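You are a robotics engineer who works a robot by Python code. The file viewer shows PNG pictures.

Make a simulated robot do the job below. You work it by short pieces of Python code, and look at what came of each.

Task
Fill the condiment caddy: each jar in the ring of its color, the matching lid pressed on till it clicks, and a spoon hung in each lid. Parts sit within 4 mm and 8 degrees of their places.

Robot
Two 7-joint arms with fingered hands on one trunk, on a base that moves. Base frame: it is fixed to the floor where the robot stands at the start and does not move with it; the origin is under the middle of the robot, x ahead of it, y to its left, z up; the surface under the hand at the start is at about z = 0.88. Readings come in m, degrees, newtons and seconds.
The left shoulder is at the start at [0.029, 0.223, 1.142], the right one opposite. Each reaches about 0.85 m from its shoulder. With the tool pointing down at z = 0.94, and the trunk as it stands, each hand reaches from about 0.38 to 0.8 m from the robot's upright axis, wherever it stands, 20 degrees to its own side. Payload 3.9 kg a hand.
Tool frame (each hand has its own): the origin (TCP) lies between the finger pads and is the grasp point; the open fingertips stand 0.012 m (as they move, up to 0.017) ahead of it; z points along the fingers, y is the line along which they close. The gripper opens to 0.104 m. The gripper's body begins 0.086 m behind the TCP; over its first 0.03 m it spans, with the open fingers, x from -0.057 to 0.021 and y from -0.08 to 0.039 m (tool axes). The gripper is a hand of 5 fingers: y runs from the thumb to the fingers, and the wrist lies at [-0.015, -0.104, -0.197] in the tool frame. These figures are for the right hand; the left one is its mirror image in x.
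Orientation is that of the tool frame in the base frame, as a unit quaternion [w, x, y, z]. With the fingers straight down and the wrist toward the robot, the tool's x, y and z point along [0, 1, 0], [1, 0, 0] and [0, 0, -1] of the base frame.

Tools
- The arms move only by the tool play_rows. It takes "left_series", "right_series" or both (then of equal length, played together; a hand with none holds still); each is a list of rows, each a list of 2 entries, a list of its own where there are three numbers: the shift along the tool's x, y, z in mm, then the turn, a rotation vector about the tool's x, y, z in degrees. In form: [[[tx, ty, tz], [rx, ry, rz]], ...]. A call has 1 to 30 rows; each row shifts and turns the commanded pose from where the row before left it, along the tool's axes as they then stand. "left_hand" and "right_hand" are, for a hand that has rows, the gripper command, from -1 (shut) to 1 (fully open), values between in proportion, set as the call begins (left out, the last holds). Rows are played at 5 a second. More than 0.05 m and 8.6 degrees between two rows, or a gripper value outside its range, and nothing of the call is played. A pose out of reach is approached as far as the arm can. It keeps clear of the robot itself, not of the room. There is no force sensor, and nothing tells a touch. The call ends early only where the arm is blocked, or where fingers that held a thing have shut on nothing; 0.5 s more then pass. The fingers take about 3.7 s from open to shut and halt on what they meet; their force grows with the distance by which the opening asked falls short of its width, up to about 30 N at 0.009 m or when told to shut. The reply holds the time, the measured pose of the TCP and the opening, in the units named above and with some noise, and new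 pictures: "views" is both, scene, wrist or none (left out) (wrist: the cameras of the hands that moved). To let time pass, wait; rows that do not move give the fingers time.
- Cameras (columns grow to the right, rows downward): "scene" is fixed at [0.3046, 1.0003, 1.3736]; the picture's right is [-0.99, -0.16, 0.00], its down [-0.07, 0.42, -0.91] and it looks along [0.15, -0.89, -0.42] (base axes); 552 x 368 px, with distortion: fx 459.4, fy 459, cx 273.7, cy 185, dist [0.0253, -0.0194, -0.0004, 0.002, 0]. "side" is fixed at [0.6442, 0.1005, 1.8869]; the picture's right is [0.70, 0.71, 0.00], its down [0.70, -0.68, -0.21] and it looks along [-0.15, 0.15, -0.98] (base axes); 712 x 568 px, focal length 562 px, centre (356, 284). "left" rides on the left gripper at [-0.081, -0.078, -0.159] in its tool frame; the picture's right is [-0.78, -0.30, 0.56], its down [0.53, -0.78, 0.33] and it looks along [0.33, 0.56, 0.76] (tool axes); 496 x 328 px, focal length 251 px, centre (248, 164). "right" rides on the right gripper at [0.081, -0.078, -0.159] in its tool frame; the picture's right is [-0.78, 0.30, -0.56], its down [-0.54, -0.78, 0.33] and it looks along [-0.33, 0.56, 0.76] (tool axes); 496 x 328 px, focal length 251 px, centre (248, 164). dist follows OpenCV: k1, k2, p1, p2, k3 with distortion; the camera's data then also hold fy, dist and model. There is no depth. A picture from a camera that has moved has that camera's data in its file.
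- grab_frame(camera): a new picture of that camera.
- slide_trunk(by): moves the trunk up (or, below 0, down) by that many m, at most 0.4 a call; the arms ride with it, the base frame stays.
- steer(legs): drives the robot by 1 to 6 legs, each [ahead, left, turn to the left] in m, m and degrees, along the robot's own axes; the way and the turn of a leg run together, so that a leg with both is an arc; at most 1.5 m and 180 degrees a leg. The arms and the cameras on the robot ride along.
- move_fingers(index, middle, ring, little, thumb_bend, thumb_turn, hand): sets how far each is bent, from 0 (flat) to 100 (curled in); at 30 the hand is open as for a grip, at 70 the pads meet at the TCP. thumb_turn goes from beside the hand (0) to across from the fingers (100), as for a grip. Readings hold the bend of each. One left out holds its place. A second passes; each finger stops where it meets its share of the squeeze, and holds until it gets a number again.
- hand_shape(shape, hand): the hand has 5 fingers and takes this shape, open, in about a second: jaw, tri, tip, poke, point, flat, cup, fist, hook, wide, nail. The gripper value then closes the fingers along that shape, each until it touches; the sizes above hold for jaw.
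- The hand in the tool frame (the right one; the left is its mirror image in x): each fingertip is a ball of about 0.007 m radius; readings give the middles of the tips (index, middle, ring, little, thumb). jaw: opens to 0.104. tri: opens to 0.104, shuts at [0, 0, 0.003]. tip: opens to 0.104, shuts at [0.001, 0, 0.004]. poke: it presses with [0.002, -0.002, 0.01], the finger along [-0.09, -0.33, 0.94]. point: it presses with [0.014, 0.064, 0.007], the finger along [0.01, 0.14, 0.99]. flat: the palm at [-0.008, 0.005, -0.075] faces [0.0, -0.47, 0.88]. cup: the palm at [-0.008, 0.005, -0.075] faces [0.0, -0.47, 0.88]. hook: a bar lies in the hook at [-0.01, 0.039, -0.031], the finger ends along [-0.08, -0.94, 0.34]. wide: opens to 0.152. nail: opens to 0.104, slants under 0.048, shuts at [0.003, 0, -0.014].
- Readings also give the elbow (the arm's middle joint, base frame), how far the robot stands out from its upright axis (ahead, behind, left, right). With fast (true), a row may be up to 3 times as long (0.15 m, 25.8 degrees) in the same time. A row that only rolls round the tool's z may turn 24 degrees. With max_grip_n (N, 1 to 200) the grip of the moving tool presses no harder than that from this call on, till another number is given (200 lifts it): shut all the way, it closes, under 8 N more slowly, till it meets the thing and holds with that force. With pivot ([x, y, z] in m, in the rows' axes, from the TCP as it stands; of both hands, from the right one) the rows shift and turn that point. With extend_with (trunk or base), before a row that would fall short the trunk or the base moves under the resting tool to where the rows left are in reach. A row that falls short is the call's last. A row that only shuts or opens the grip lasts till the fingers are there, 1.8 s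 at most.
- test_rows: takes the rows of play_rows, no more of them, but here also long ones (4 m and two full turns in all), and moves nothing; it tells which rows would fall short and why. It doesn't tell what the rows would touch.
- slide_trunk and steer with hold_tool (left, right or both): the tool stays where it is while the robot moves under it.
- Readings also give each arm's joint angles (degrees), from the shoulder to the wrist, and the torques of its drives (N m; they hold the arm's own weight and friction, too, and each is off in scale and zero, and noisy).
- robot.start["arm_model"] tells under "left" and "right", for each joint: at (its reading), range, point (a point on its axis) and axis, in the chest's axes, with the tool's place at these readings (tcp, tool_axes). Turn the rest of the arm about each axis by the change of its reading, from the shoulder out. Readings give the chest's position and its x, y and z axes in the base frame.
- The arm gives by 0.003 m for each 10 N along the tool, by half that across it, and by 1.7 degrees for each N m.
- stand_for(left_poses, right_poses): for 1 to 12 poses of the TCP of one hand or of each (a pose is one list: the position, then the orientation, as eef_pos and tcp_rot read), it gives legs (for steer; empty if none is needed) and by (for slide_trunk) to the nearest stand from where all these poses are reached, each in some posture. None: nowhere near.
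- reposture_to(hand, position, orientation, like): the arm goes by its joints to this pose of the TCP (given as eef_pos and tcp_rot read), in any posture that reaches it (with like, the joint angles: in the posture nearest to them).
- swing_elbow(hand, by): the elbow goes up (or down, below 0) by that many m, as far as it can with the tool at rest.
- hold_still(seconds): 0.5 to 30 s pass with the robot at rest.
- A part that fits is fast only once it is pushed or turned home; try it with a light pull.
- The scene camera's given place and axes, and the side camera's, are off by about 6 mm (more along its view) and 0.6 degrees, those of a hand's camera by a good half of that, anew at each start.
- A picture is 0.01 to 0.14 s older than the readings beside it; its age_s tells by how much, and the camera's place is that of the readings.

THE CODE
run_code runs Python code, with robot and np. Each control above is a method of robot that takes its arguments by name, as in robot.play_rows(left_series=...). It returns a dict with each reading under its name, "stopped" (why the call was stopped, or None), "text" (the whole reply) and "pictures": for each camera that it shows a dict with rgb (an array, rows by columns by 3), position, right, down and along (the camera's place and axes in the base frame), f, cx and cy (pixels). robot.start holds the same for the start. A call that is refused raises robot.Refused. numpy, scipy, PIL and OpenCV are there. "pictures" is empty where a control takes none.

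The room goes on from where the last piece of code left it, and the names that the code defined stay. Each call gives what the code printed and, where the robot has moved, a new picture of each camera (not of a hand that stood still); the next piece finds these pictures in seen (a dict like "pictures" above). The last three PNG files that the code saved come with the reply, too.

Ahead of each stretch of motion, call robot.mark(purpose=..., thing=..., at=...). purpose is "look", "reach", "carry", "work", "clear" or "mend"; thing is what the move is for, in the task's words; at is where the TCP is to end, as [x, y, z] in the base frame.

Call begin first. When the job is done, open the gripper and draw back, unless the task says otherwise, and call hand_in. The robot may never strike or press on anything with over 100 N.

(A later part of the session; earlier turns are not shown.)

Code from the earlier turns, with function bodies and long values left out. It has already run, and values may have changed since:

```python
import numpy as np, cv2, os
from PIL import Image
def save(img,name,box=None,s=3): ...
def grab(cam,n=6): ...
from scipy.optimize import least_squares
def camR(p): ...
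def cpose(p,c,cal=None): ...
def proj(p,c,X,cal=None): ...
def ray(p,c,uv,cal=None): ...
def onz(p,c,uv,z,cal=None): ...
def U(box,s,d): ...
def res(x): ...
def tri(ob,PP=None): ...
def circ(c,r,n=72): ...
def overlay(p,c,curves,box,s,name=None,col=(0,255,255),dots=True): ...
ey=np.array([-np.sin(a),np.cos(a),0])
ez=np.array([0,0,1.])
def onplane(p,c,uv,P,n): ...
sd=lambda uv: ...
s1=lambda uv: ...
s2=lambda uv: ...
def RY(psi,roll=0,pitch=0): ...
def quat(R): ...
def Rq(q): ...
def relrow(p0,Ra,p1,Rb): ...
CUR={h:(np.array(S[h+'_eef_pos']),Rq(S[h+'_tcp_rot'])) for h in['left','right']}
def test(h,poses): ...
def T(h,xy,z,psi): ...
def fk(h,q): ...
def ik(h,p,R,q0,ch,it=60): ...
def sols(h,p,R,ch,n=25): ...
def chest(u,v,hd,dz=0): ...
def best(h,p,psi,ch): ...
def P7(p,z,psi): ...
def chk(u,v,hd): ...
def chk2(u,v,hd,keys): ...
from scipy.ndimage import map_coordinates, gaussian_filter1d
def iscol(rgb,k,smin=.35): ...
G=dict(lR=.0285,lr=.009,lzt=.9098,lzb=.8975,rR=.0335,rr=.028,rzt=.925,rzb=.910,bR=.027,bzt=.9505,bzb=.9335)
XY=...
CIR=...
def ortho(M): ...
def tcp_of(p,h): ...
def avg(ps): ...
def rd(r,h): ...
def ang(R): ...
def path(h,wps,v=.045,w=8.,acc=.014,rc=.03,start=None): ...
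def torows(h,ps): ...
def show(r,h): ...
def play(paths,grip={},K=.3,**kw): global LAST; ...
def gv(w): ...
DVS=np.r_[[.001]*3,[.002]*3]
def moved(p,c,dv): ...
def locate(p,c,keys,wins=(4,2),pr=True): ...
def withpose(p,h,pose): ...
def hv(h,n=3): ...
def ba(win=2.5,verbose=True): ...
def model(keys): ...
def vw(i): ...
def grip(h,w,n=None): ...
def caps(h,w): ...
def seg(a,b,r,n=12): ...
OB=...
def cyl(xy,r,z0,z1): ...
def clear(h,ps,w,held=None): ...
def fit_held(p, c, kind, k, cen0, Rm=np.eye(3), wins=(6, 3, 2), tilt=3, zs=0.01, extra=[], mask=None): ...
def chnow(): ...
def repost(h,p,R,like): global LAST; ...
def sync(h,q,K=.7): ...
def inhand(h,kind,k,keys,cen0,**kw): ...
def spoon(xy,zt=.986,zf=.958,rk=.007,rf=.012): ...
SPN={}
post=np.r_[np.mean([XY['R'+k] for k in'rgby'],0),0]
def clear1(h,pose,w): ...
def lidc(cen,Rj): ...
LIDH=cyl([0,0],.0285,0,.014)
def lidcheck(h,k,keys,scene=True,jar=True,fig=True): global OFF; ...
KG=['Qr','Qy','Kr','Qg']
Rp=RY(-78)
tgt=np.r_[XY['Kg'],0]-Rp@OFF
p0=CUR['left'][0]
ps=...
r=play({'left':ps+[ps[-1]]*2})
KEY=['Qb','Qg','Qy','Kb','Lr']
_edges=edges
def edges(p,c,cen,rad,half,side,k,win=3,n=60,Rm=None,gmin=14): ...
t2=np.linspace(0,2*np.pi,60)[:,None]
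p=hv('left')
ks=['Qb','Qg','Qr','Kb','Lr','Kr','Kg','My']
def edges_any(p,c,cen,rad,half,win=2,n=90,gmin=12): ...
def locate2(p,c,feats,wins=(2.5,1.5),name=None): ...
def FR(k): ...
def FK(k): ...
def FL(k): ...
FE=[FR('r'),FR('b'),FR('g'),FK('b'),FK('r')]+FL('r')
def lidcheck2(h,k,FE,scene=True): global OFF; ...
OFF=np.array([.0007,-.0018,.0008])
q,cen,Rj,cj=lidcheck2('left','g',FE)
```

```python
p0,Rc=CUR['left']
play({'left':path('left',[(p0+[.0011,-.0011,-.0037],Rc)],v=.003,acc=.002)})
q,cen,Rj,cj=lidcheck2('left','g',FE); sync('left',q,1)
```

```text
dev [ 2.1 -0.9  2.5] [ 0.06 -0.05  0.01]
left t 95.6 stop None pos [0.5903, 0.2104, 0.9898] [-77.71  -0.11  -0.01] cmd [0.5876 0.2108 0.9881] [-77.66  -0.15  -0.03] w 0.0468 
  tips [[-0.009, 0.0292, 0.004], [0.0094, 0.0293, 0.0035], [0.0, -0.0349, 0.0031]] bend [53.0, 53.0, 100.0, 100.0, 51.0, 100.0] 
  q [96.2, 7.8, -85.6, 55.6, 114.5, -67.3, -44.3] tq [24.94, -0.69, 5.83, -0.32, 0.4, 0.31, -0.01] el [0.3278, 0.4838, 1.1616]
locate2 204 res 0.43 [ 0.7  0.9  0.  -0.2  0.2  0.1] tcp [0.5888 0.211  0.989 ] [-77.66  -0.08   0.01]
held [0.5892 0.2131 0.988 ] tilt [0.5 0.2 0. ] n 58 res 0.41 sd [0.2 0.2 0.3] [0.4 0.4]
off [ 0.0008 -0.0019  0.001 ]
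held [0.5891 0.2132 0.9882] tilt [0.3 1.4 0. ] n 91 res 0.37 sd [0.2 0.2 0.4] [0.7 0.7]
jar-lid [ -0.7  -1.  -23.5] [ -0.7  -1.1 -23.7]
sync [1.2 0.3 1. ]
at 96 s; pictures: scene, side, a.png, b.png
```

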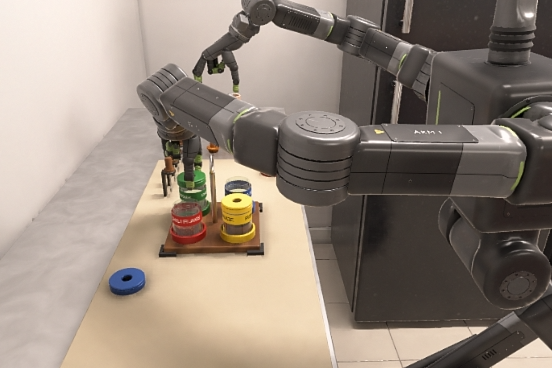

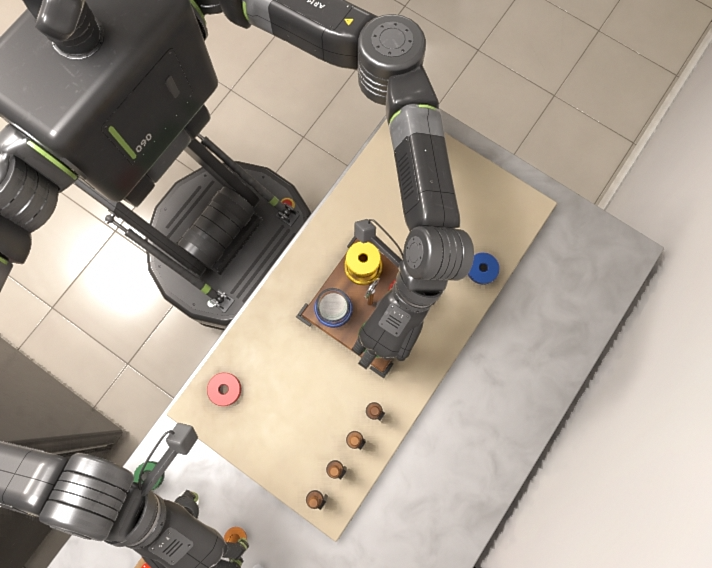

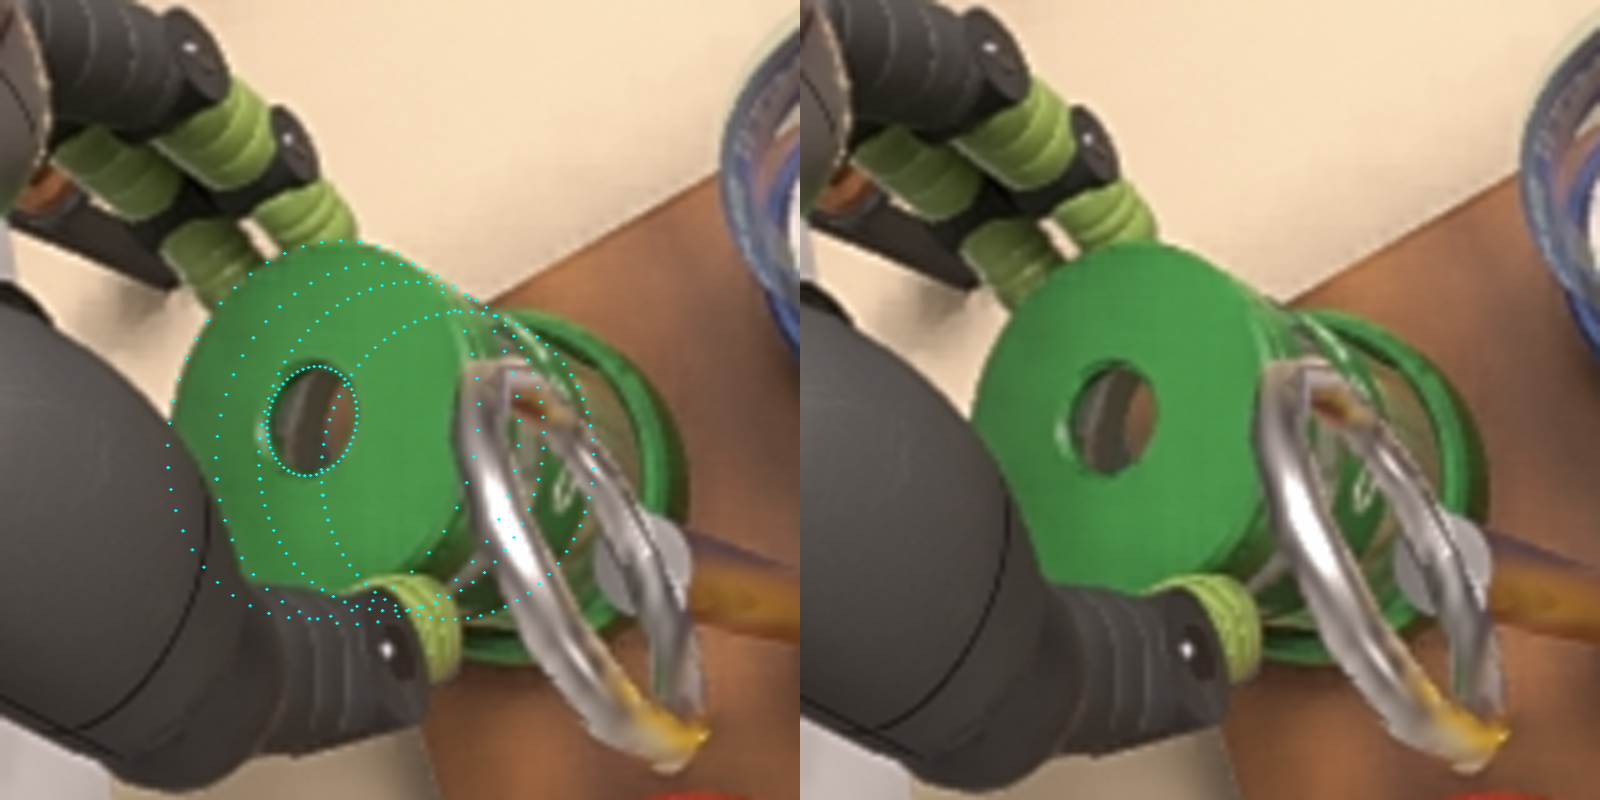

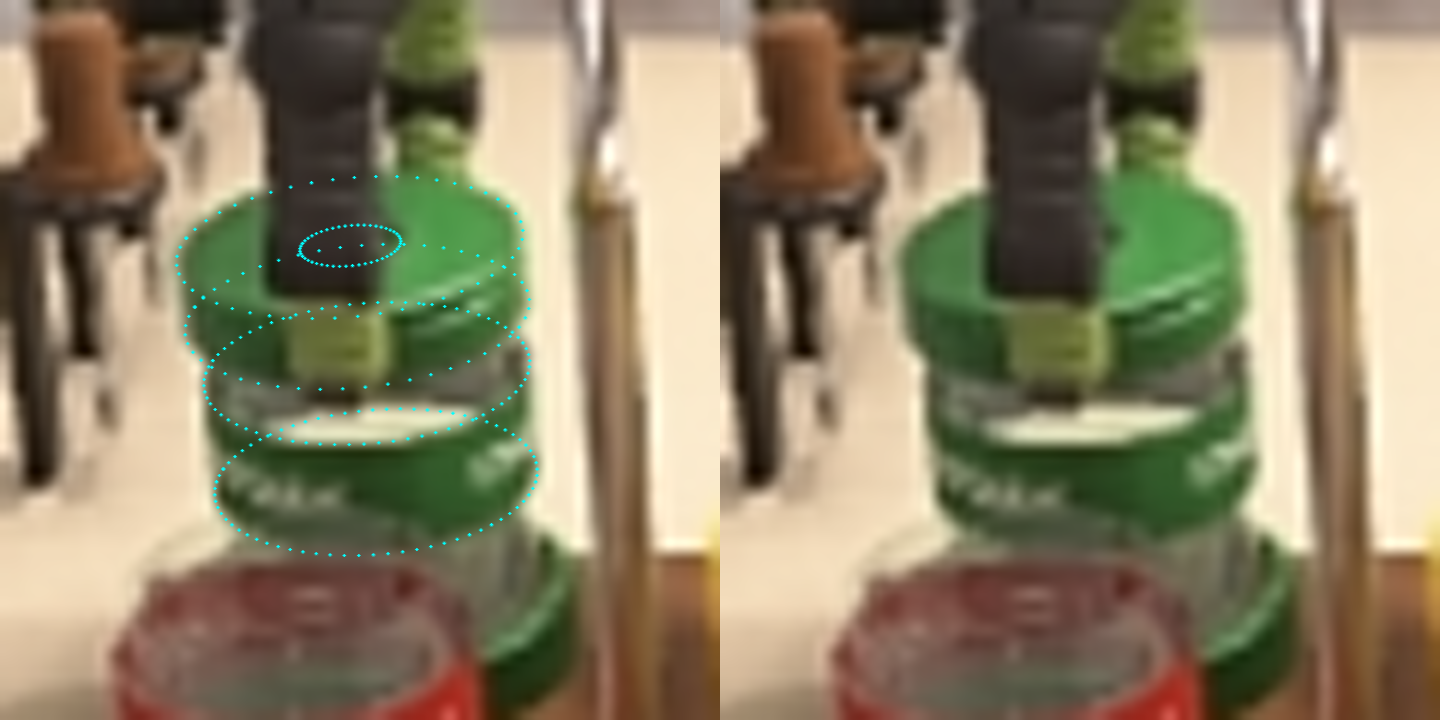

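```python
def crop_sc(k,s=10):
    SC=grab('scene',5); cj=np.r_[XY['K'+k],G['kzt']]; u,v=proj(SC,'scene',cj)[0].astype(int)
    return overlay(SC,'scene',[circ(cj-.0205*ez,G['bR'])],(u-28,v-28,u+28,v+36),s)
def presson(h,k,d,zlid,FE,name):
    p0,Rc=CUR[h]; d=np.array([d[0],d[1],0]); T=zlid-.9795
    robot.mark(purpose='work',thing=name,at=[*map(float,(p0+d)[:2]),float(p0[2]-T)])
    play({h:[(p0+d-z*ez,Rc) for z in np.r_[.0005,np.linspace(.002,T+.0015,5)]]},max_grip_n=28,K=0)
    q=locate2(hv(h),h,FE); tp,tR=tcp_of(q,h); c1,R1=fit_held(q,h,'L',k,tp+tR@OFF,wins=(3,1.5),zs=.0005,tilt=1)
    i0=crop_sc(k); box=(190,130,350,290) if h=='left' else (146,130,306,290); j0=overlay(q,h,[],box,5)
    Image.fromarray(i0).save('b.png'); Image.fromarray(j0).save('a.png')
    assert c1[2]<.9812, 'not down'
    p1=CUR[h][0]
    play({h:[(p1-z*ez,Rc) for z in(.002,.0045,.007,.009,.009)]},K=0)
    q=locate2(hv(h),h,FE); i1=crop_sc(k); j1=overlay(q,h,[circ([*XY['K'+k],G['kzb']],G['bR'])],box,5)
    play({h:[(p1+z*ez,Rc) for z in(-.004,.001,.004,.006)]},K=0,max_grip_n=20)
    q=locate2(hv(h),h,FE); i2=crop_sc(k); j2=overlay(q,h,[circ([*XY['K'+k],G['kzb']],G['bR'])],box,5)
    Image.fromarray(np.hstack([i0,i1,i2])).save('b.png'); Image.fromarray(np.hstack([j1,j2])).save('a.png')
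    return q
q=presson('left','g',[-.0006,-.0008],.988,FE,'green lid')
```

```text
dev [-0.6 -2.5  1.1] [-0.1  -0.13 -0.03]
left t 97.1 stop None pos [0.5875, 0.2079, 0.9802] [-77.71  -0.24   0.09] cmd [0.5882 0.2102 0.979 ] [-77.66  -0.12  -0.01] w 0.0411 
  tips [[-0.0101, 0.0276, 0.0037], [0.0101, 0.0292, 0.0031], [-0.0012, -0.0348, 0.003]] bend [54.0, 54.0, 100.0, 100.0, 55.0, 99.0] 
  q [95.3, 7.7, -85.7, 56.0, 113.8, -66.5, -44.2] tq [21.23, -1.34, 4.64, -0.3, 0.11, 0.26, -0.06] el [0.3268, 0.4844, 1.1555]
locate2 192 res 0.4 [ 0.1  0.6  0.1 -0.2 -0.2 -0.2] tcp [0.5878 0.2082 0.9798] [-77.65  -0.25   0.11]
held [0.5883 0.2099 0.9787] tilt [ 0.4 -0.4  0. ] n 48 res 0.38 sd [0.3 0.2 0.5] [0.6 0.7]
  dev [-0.2 -1.7  9.2] [-0.25 -0.36 -0.41]
left t 98.1 stop None pos [0.589, 0.2086, 0.9786] [-78.18  -0.38   0.31] cmd [0.5882 0.2102 0.97  ] [-77.66  -0.12  -0.01] w 0.0415 
  tips [[-0.0101, 0.0276, 0.0037], [0.0098, 0.028, 0.0033], [-0.0012, -0.0348, 0.003]] bend [54.0, 54.0, 100.0, 100.0, 55.0, 100.0] 
  q [94.8, 7.5, -85.3, 55.4, 113.7, -66.5, -45.1] tq [14.93, -2.34, 2.17, 0.07, -0.56, -0.22, -0.12] el [0.3279, 0.4832, 1.1505]
locate2 192 res 0.4 [ 0.4  0.1  0.6 -0.5 -0.4 -0.4] tcp [0.5881 0.2085 0.9787] [-77.99  -0.43   0.31]
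  dev [-0.4 -2.7 -1.5] [-0.03 -0.05 -0.53]
left t 99.3 stop None pos [0.5877, 0.2076, 0.9835] [-78.29  -0.11  -0.01] cmd [0.5882 0.2102 0.985 ] [-77.66  -0.12  -0.01] w 0.042 
  tips [[-0.0091, 0.0271, 0.0045], [0.0089, 0.0286, 0.0027], [0.0024, -0.035, 0.0021]] bend [54.0, 54.0, 100.0, 100.0, 56.0, 100.0] 
  q [95.4, 7.5, -84.9, 55.6, 113.5, -67.3, -44.5] tq [26.59, -0.81, 6.12, -0.29, 0.52, 0.35, 0.01] el [0.3296, 0.4835, 1.1533]
locate2 200 res 0.37 [-0.2  0.3 -0.1 -0.3 -0.4 -0.2] tcp [0.5881 0.2079 0.9837] [-78.13  -0.16   0.06]
at 99 s; pictures: scene, left, side, b.png, a.png
```

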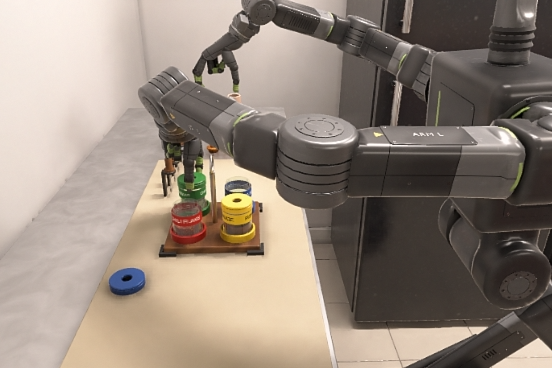

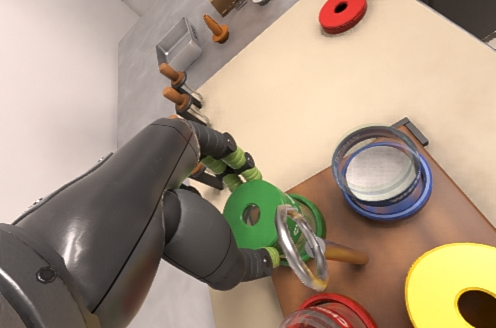

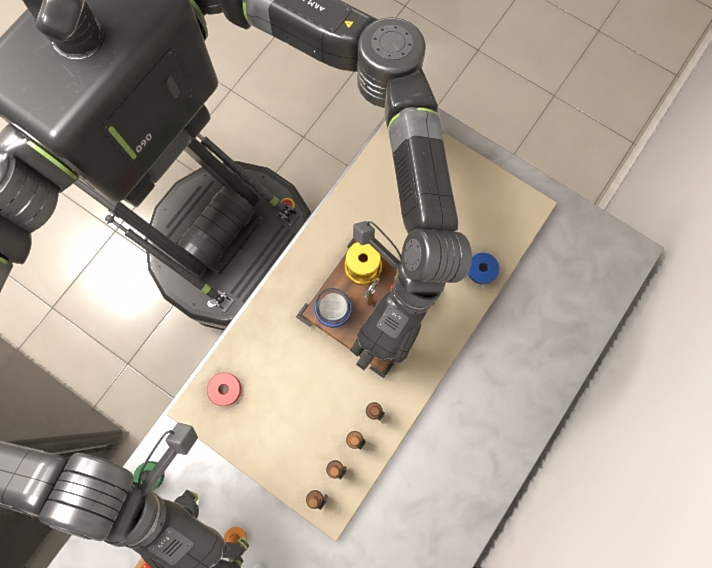

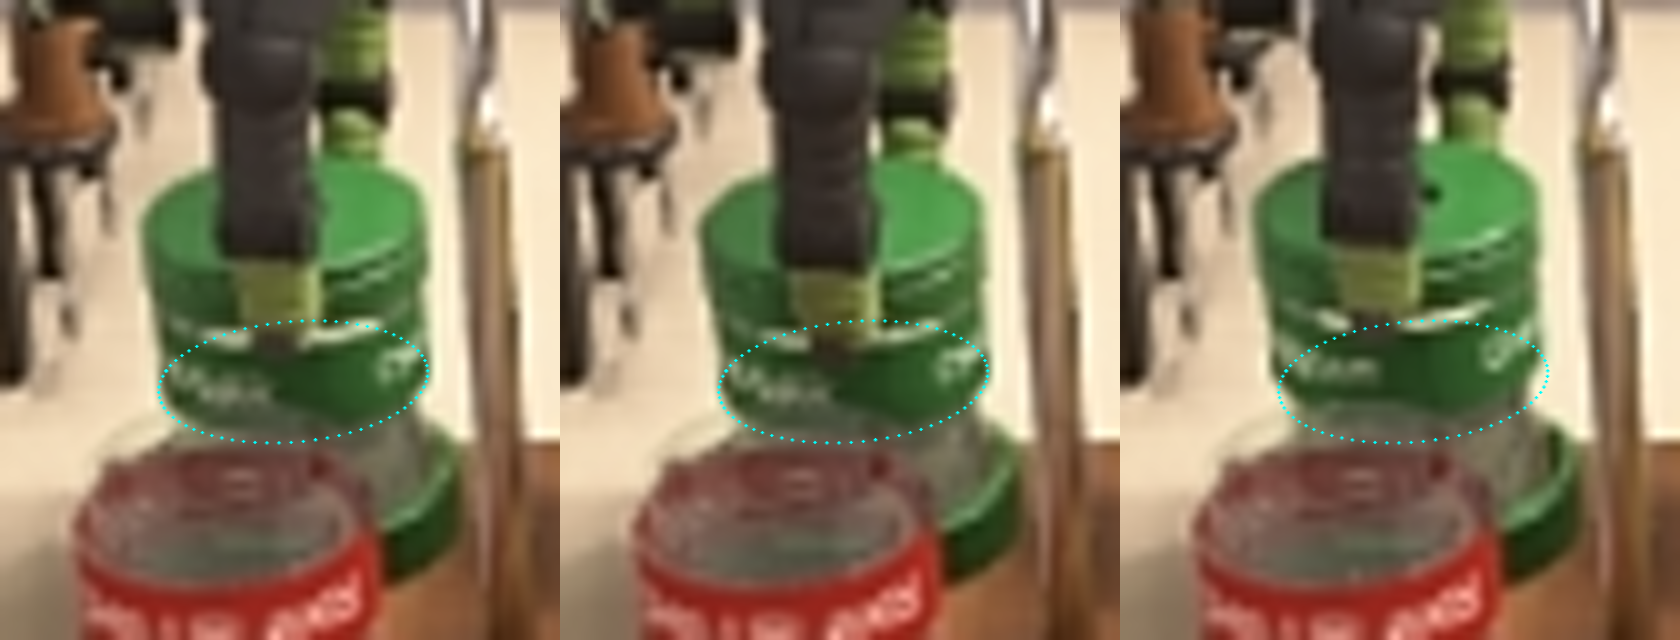

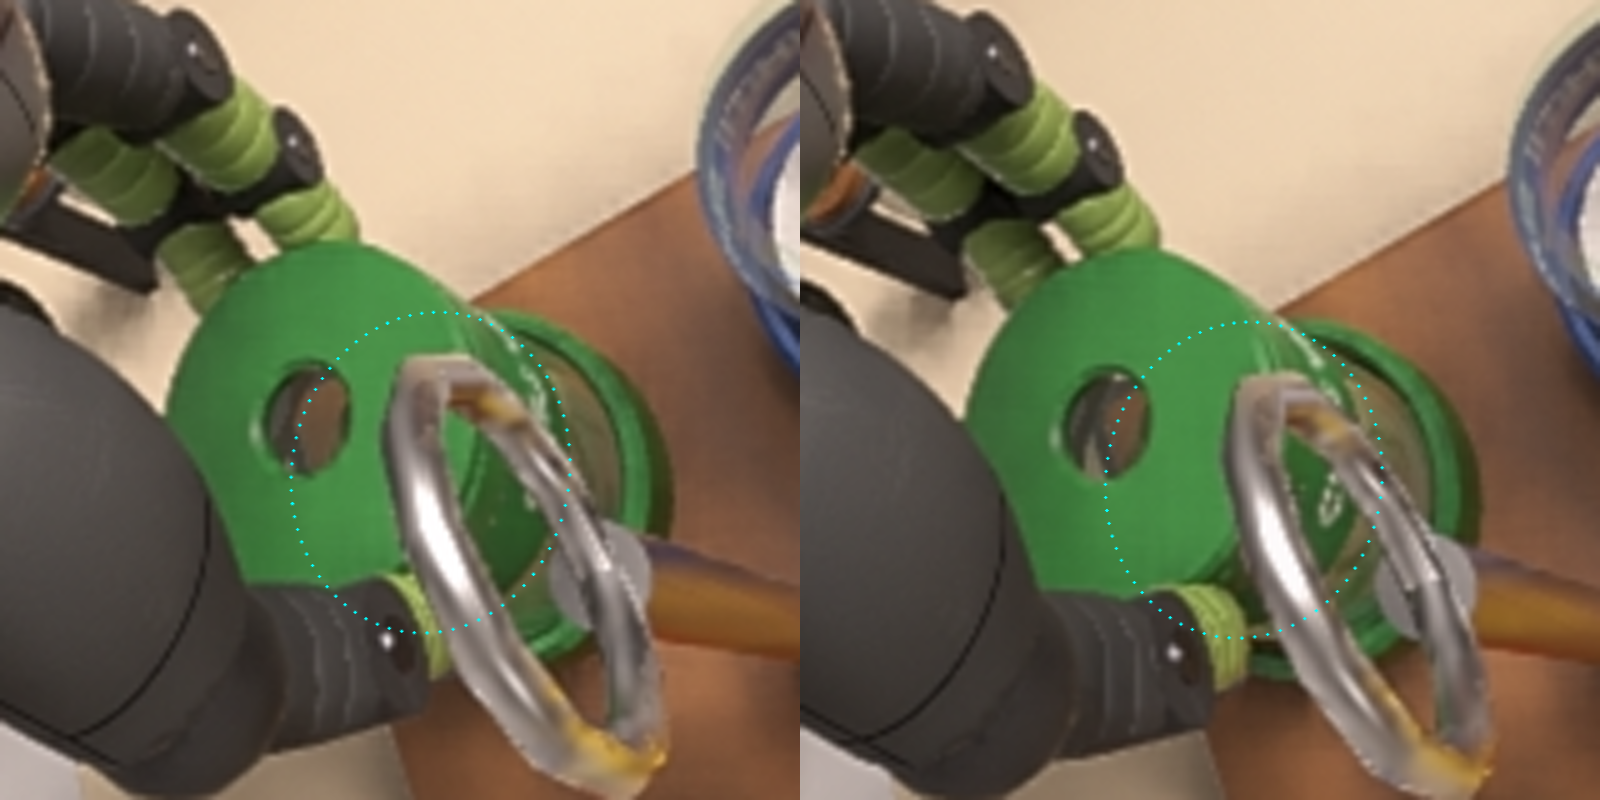

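```python
p0,Rc=CUR['left']
play({'left':[(p0+[0,.0004*i,-z],Rc) for i,z in((1,.0025),(2,.0045))]},K=.8)
p0,Rc=CUR['left']
robot.mark(purpose='clear',thing='green lid',at=[.32,.6,1.08])
grip('left',.073)
OB['Jg']=cyl(XY['Kg']+[0,-.001],.0285,.91,.98)
ps=path('left',[([p0[0]+.002,p0[1],1.03],Rc),([.59,.36,1.06],RY(-55)),([.32,.6,1.08],RY(15))],rc=.035)
assert clear('left',ps,.074)>.002
play({'left':ps})
C2={c:grab(c,6) for c in['scene','side']}
for k in'yg':
    c_,R_=fit_held(C2['scene'],'scene','L',k,np.r_[XY['K'+k],.9795],wins=(2,1.5),tilt=2,zs=.003,extra=[(C2['side'],'side')]); print(k,((c_[:2]-XY['R'+k])*1000).round(1))
save(C2['scene']['rgb'],'a.png',(150,150,270,270),9)
```

```text
dev [-1.4 -2.7  0.5] [-0.08 -0.06 -0.51]
left t 100.0 stop None pos [0.5873, 0.2089, 0.9813] [-78.29  -0.11  -0.01] cmd [0.587  0.2089 0.9809] [-78.07  -0.19   0.02] w 0.0424 
  tips [[-0.0091, 0.0271, 0.0045], [0.008, 0.0284, 0.0028], [0.0012, -0.0353, 0.0026]] bend [54.0, 54.0, 100.0, 100.0, 55.0, 100.0] 
  q [95.0, 7.7, -85.0, 56.0, 113.3, -67.1, -44.5] tq [24.72, -0.64, 6.14, -0.01, 0.44, 0.46, 0.08] el [0.3271, 0.4845, 1.1516]
  dev [-0.4 -0.7  0. ] [-0.01 -0.01 -0.11]
left t 101.7 stop None pos [0.5871, 0.2088, 0.9812] [-78.29  -0.11  -0.01] cmd [0.5869 0.2087 0.981 ] [-78.1   -0.19   0.03] w 0.0757 
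  tips [[-0.0096, 0.0442, 0.0039], [0.0084, 0.0436, 0.0045], [0.0005, -0.0445, 0.0032]] bend [41.0, 42.0, 96.0, 96.0, 40.0, 99.0] 
  q [95.0, 7.7, -85.0, 56.0, 113.3, -67.1, -44.5] tq [25.5, -0.74, 5.83, 0.16, 0.38, 0.31, 0.03] el [0.3271, 0.4845, 1.1516]
clear left {'post': 0.018, 'Jg': 0.005, 'Jr': 0.016}
  dev [1.3 0.6 0.3] [ 0.19 -0.18  0.13]
left t 106.2 stop None pos [0.3221, 0.6016, 1.0799] [15.11 -0.18  0.14] cmd [0.3204 0.6002 1.0801] [15.04 -0.07  0.04] w 0.0743 
  tips [[-0.0096, 0.0442, 0.0039], [0.0084, 0.0436, 0.0045], [-0.0004, -0.0427, 0.0032]] bend [42.0, 42.0, 95.0, 96.0, 41.0, 99.0] 
  q [123.6, 88.4, -90.1, 129.0, 83.1, -86.4, 44.6] tq [7.04, -7.23, 5.41, -1.52, -0.52, 0.37, 0.1] el [-0.0264, 0.726, 1.1566]
held [0.4802 0.2843 0.9752] tilt [-1.9 -0.1  0. ] n 124 res 0.24 sd [0.2 0.2 0.6] [1.4 1.3]
y [-0.9 -0.4]
held [0.5883 0.2113 0.9788] tilt [-2.1 -0.6  0. ] n 227 res 0.17 sd [0.1 0.1 0.2] [0.6 0.6]
g [-0.4 -0.4]
at 106 s; pictures: scene, left, side, a.png
```

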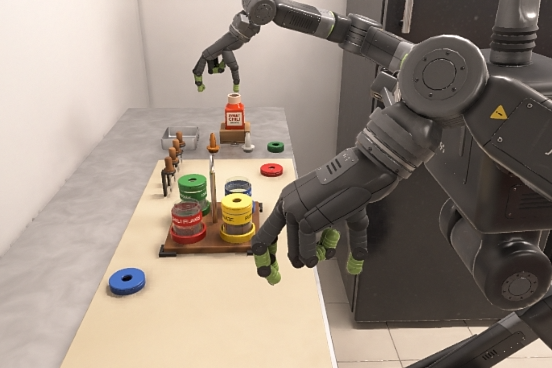

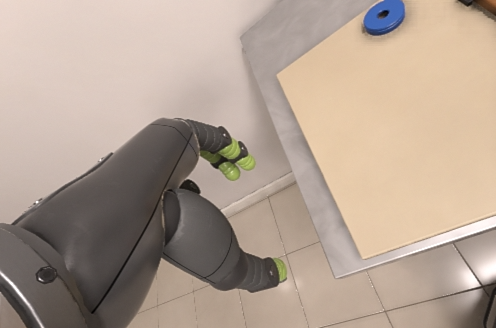

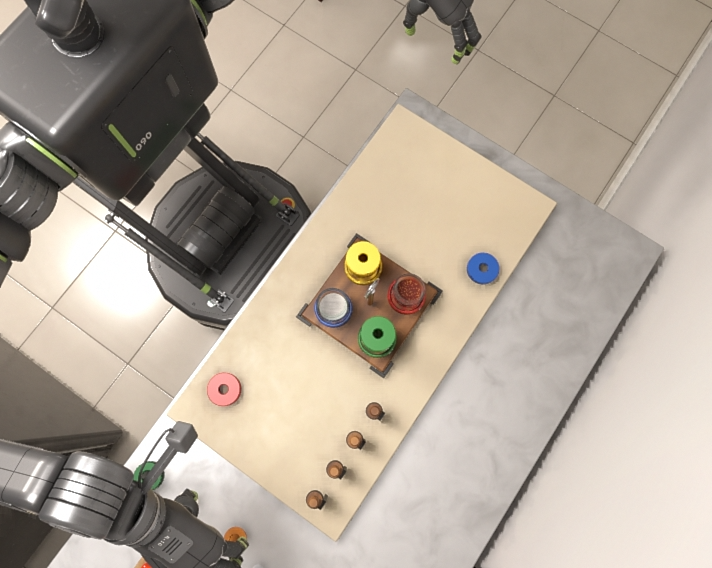

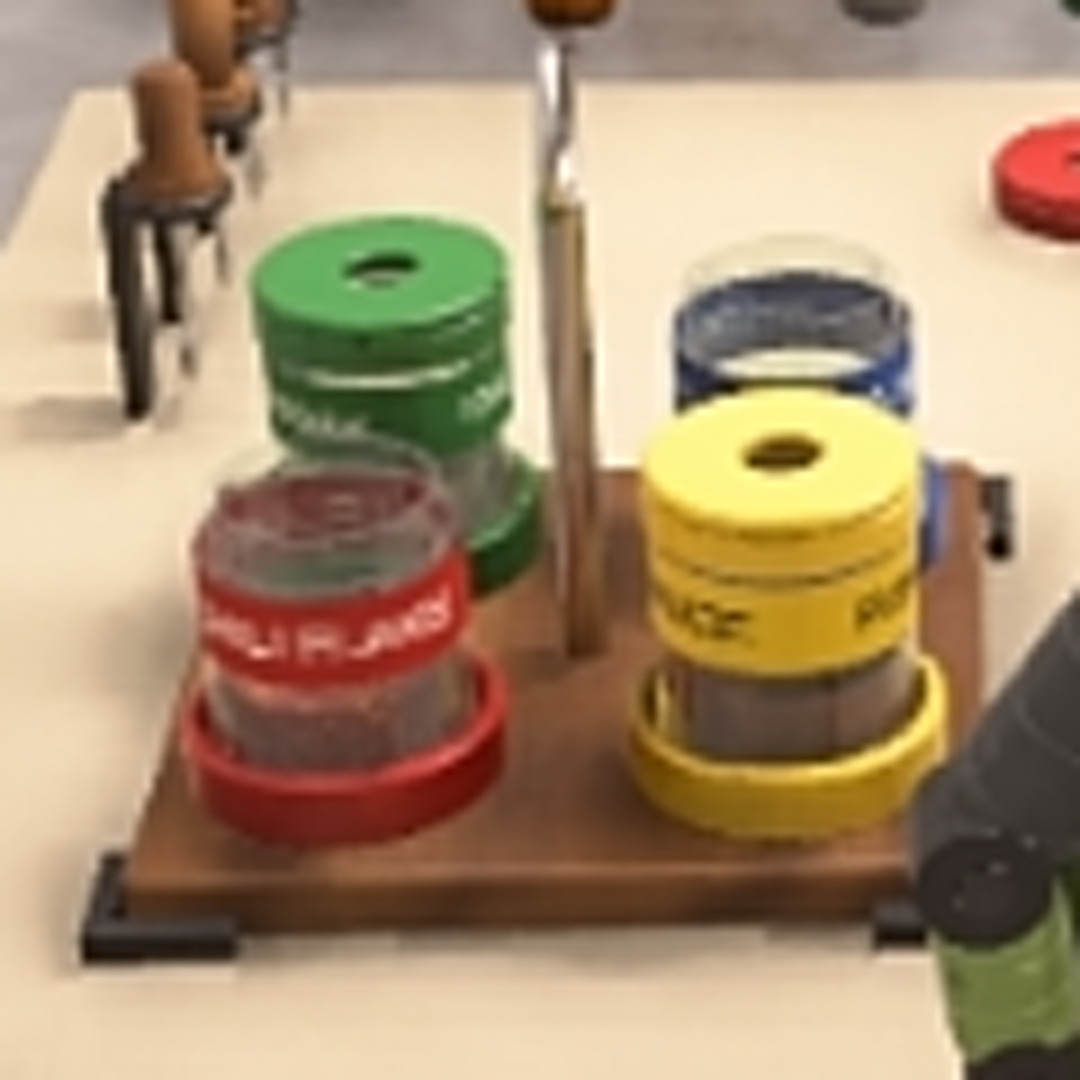

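```python
XY['Kg']=c_[:2]
Rg_=RY(5); tg=np.r_[XY['Lr'],0]-Rg_@[.0003,-.001,0]
robot.mark(purpose='reach',thing='red lid',at=[*map(float,tg[:2]),.906])
ps=path('right',[([*tg[:2],.99],Rg_),([*tg[:2],.928],Rg_)],rc=.04,acc=.011)
clear('right',ps,.076)
play({'right':ps},{'right':gv(.076)})
q=locate(hv('right'),'right',['Lr']); sync('right',q,.4)
tp,tR=tcp_of(q,'right'); o=tR.T@(np.r_[XY['Lr'],G['lzt']]-tp); print(o); assert np.linalg.norm(o[:2])<.005
play({'right':path('right',[([*tg[:2],.9058],Rg_)],v=.012,acc=.006)},{'right':gv(.068)})
q=locate(hv('right'),'right',['Lr']); tp,tR=tcp_of(q,'right'); o=tR.T@(np.r_[XY['Lr'],G['lzt']]-tp); print(o)
```

```text
clear right {}
  dev [2.  1.2 0.2] [-0.   -0.01 -0.25]
right t 108.6 stop None pos [0.4696, -0.0361, 0.9286] [4.78 0.   0.  ] cmd [ 0.4683 -0.0365  0.928 ] [ 4.92 -0.   -0.  ] w 0.0784 
  tips [[0.0095, 0.0446, 0.0054], [-0.0084, 0.0446, 0.0047], [-0.0007, -0.0465, 0.0036]] bend [41.0, 40.0, 95.0, 96.0, 40.0, 99.0] 
  q [99.8, 78.0, -100.5, 135.6, 53.1, -70.9, 70.4] tq [8.98, -1.96, 6.79, 0.5, -0.57, 0.18, 0.03] el [0.2354, -0.3306, 1.1503]
locate 58 res 0.24 [-0.1  0.2 -0.6 -0.1  0.  -0. ] tcp [ 0.4692 -0.0355  0.9285] [ 4.74 -0.   -0.01]
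sync [0.9 0.9 0.4]
[-0.0008385  -0.00257104  0.0226955 ]
  dev [-1.6  0.6  0.5] [-0.08  0.01 -0.1 ]
right t 109.8 stop None pos [0.4661, -0.0368, 0.9075] [5.03 0.   0.  ] cmd [ 0.4673 -0.0366  0.9059] [ 4.97  0.01 -0.02] w 0.0677 
  tips [[0.0079, 0.0413, 0.0035], [-0.0081, 0.0405, 0.0039], [0.0008, -0.0412, 0.0032]] bend [44.0, 44.0, 95.0, 96.0, 44.0, 99.0] 
  q [96.4, 78.1, -102.1, 135.5, 48.4, -68.6, 72.4] tq [8.6, -0.45, 6.55, 0.39, -0.57, 0.25, -0.01] el [0.237, -0.3323, 1.1436]
locate 57 res 0.34 [ 0.7 -0.4  0.2  0.   0.3 -0.1] tcp [ 0.4668 -0.0365  0.9067] [ 4.91  0.   -0.11]
[-0.00004159 -0.00006935  0.00093756]
at 110 s; pictures: scene, right, side
```

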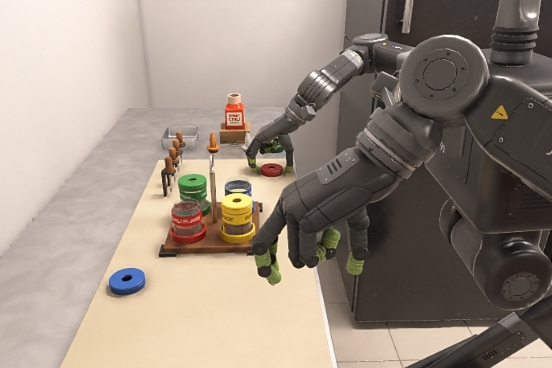

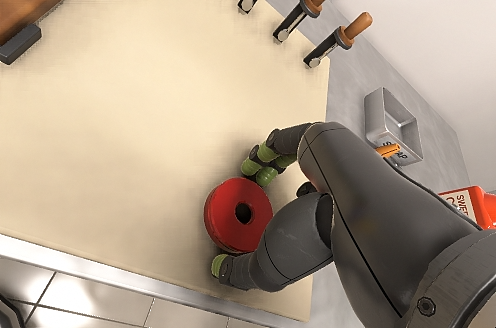

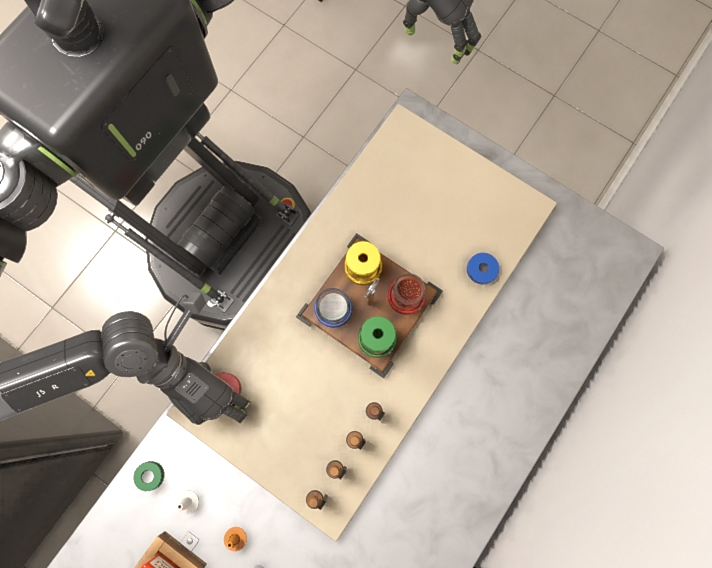

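```python
r=grip('right',0,15); assert .04<r['right_grip_width']<.058
p=withpose(grab('right',3),'right',(tp,tR))
cen,Rj=fit_held(p,'right','L','r',np.r_[XY['Lr'],G['lzt']],wins=(5,3,2),zs=.0003,tilt=2); OFF=tR.T@(cen-tp); print(OFF); assert np.linalg.norm(OFF)<.005
Rp=RY(101); tgt=np.r_[XY['Kr'],0]-Rp@OFF; p0=CUR['right'][0]
ps=path('right',[([p0[0]+.01,p0[1]+.005,1.0],RY(10)),([.6,.17,1.025],RY(75)),([tgt[0]+.004,tgt[1],1.02],Rp),([*tgt[:2],.992],Rp)],v=.04,rc=.025,acc=.01)
assert clear('right',ps,.052,LIDH)>.004
robot.mark(purpose='carry',thing='red lid',at=[*map(float,tgt[:2]),0.98])
r=play({'right':ps+[ps[-1]]},K=0)
FE=[FR('r'),FR('y'),FR('g'),FK('b')]+FL('b')
q,cen,Rj,cj=lidcheck2('right','r',FE)
overlay(q,'right',[circ(c,rr,60) for c,rr,_ in FE],(0,0,340,328),4,'c.png');
```

```text
dev [-1.1  0.1  0.2] [-0.06  0.01 -0.07]
right t 111.3 stop None pos [0.4662, -0.0371, 0.9074] [5.03 0.   0.  ] cmd [ 0.4669 -0.0366  0.906 ] [ 4.95  0.01 -0.04] w 0.0484 
  tips [[0.0083, 0.0312, 0.0037], [-0.0091, 0.0306, 0.0038], [0.0005, -0.033, 0.0036]] bend [51.0, 52.0, 98.0, 99.0, 52.0, 100.0] 
  q [96.4, 78.1, -102.1, 135.5, 48.4, -68.6, 72.3] tq [8.85, -1.12, 6.79, 0.43, -0.47, 0.25, 0.0] el [0.237, -0.3323, 1.1436]
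held [ 0.4671 -0.0373  0.9058] tilt [0.3 0.1 0. ] n 112 res 0.21 sd [0.2 0.1 0.3] [0.6 0.6]
[-0.0007851   0.00022122  0.00095934]
clear right {'post': 0.016, 'Jg': 0.025, 'Jr': 0.006, 'Jy': 0.033}
  dev [-1.2 -0.1  1. ] [-0.09 -0.06  0.22]
right t 116.3 stop None pos [0.5674, 0.3034, 0.9932] [101.25   0.11   0.01] cmd [0.57   0.3031 0.992 ] [101.   0.   0.] w 0.0482 
  tips [[0.0083, 0.0312, 0.0037], [-0.0091, 0.0306, 0.0038], [0.0005, -0.033, 0.0036]] bend [52.0, 52.0, 100.0, 100.0, 52.0, 100.0] 
  q [95.5, 14.0, -83.2, 60.1, 114.4, -71.0, -47.6] tq [21.07, -0.79, 7.5, 0.08, 0.71, 0.39, -0.03] el [0.4217, -0.0398, 1.1545]
locate2 148 res 0.49 [-0.5 -0.9 -0.3  0.5 -0.   0. ] tcp [0.5676 0.3033 0.9932] [101.25   0.05  -0.01]
held [0.5683 0.3035 0.9923] tilt [ 0.2 -0.4  0. ] n 82 res 0.2 sd [0.1 0.2 0.3] [0.4 0.4]
off [-0.0007  0.      0.0009]
held [0.5678 0.3027 0.9936] tilt [-0.7 -1.   0. ] n 137 res 0.21 sd [0.1 0.1 0.1] [0.4 0.5]
jar-lid [  2.5  -0.  -27.8] [  2.9   0.8 -29.1]
at 116 s; pictures: scene, right, side, a.png, b.png, c.png
```

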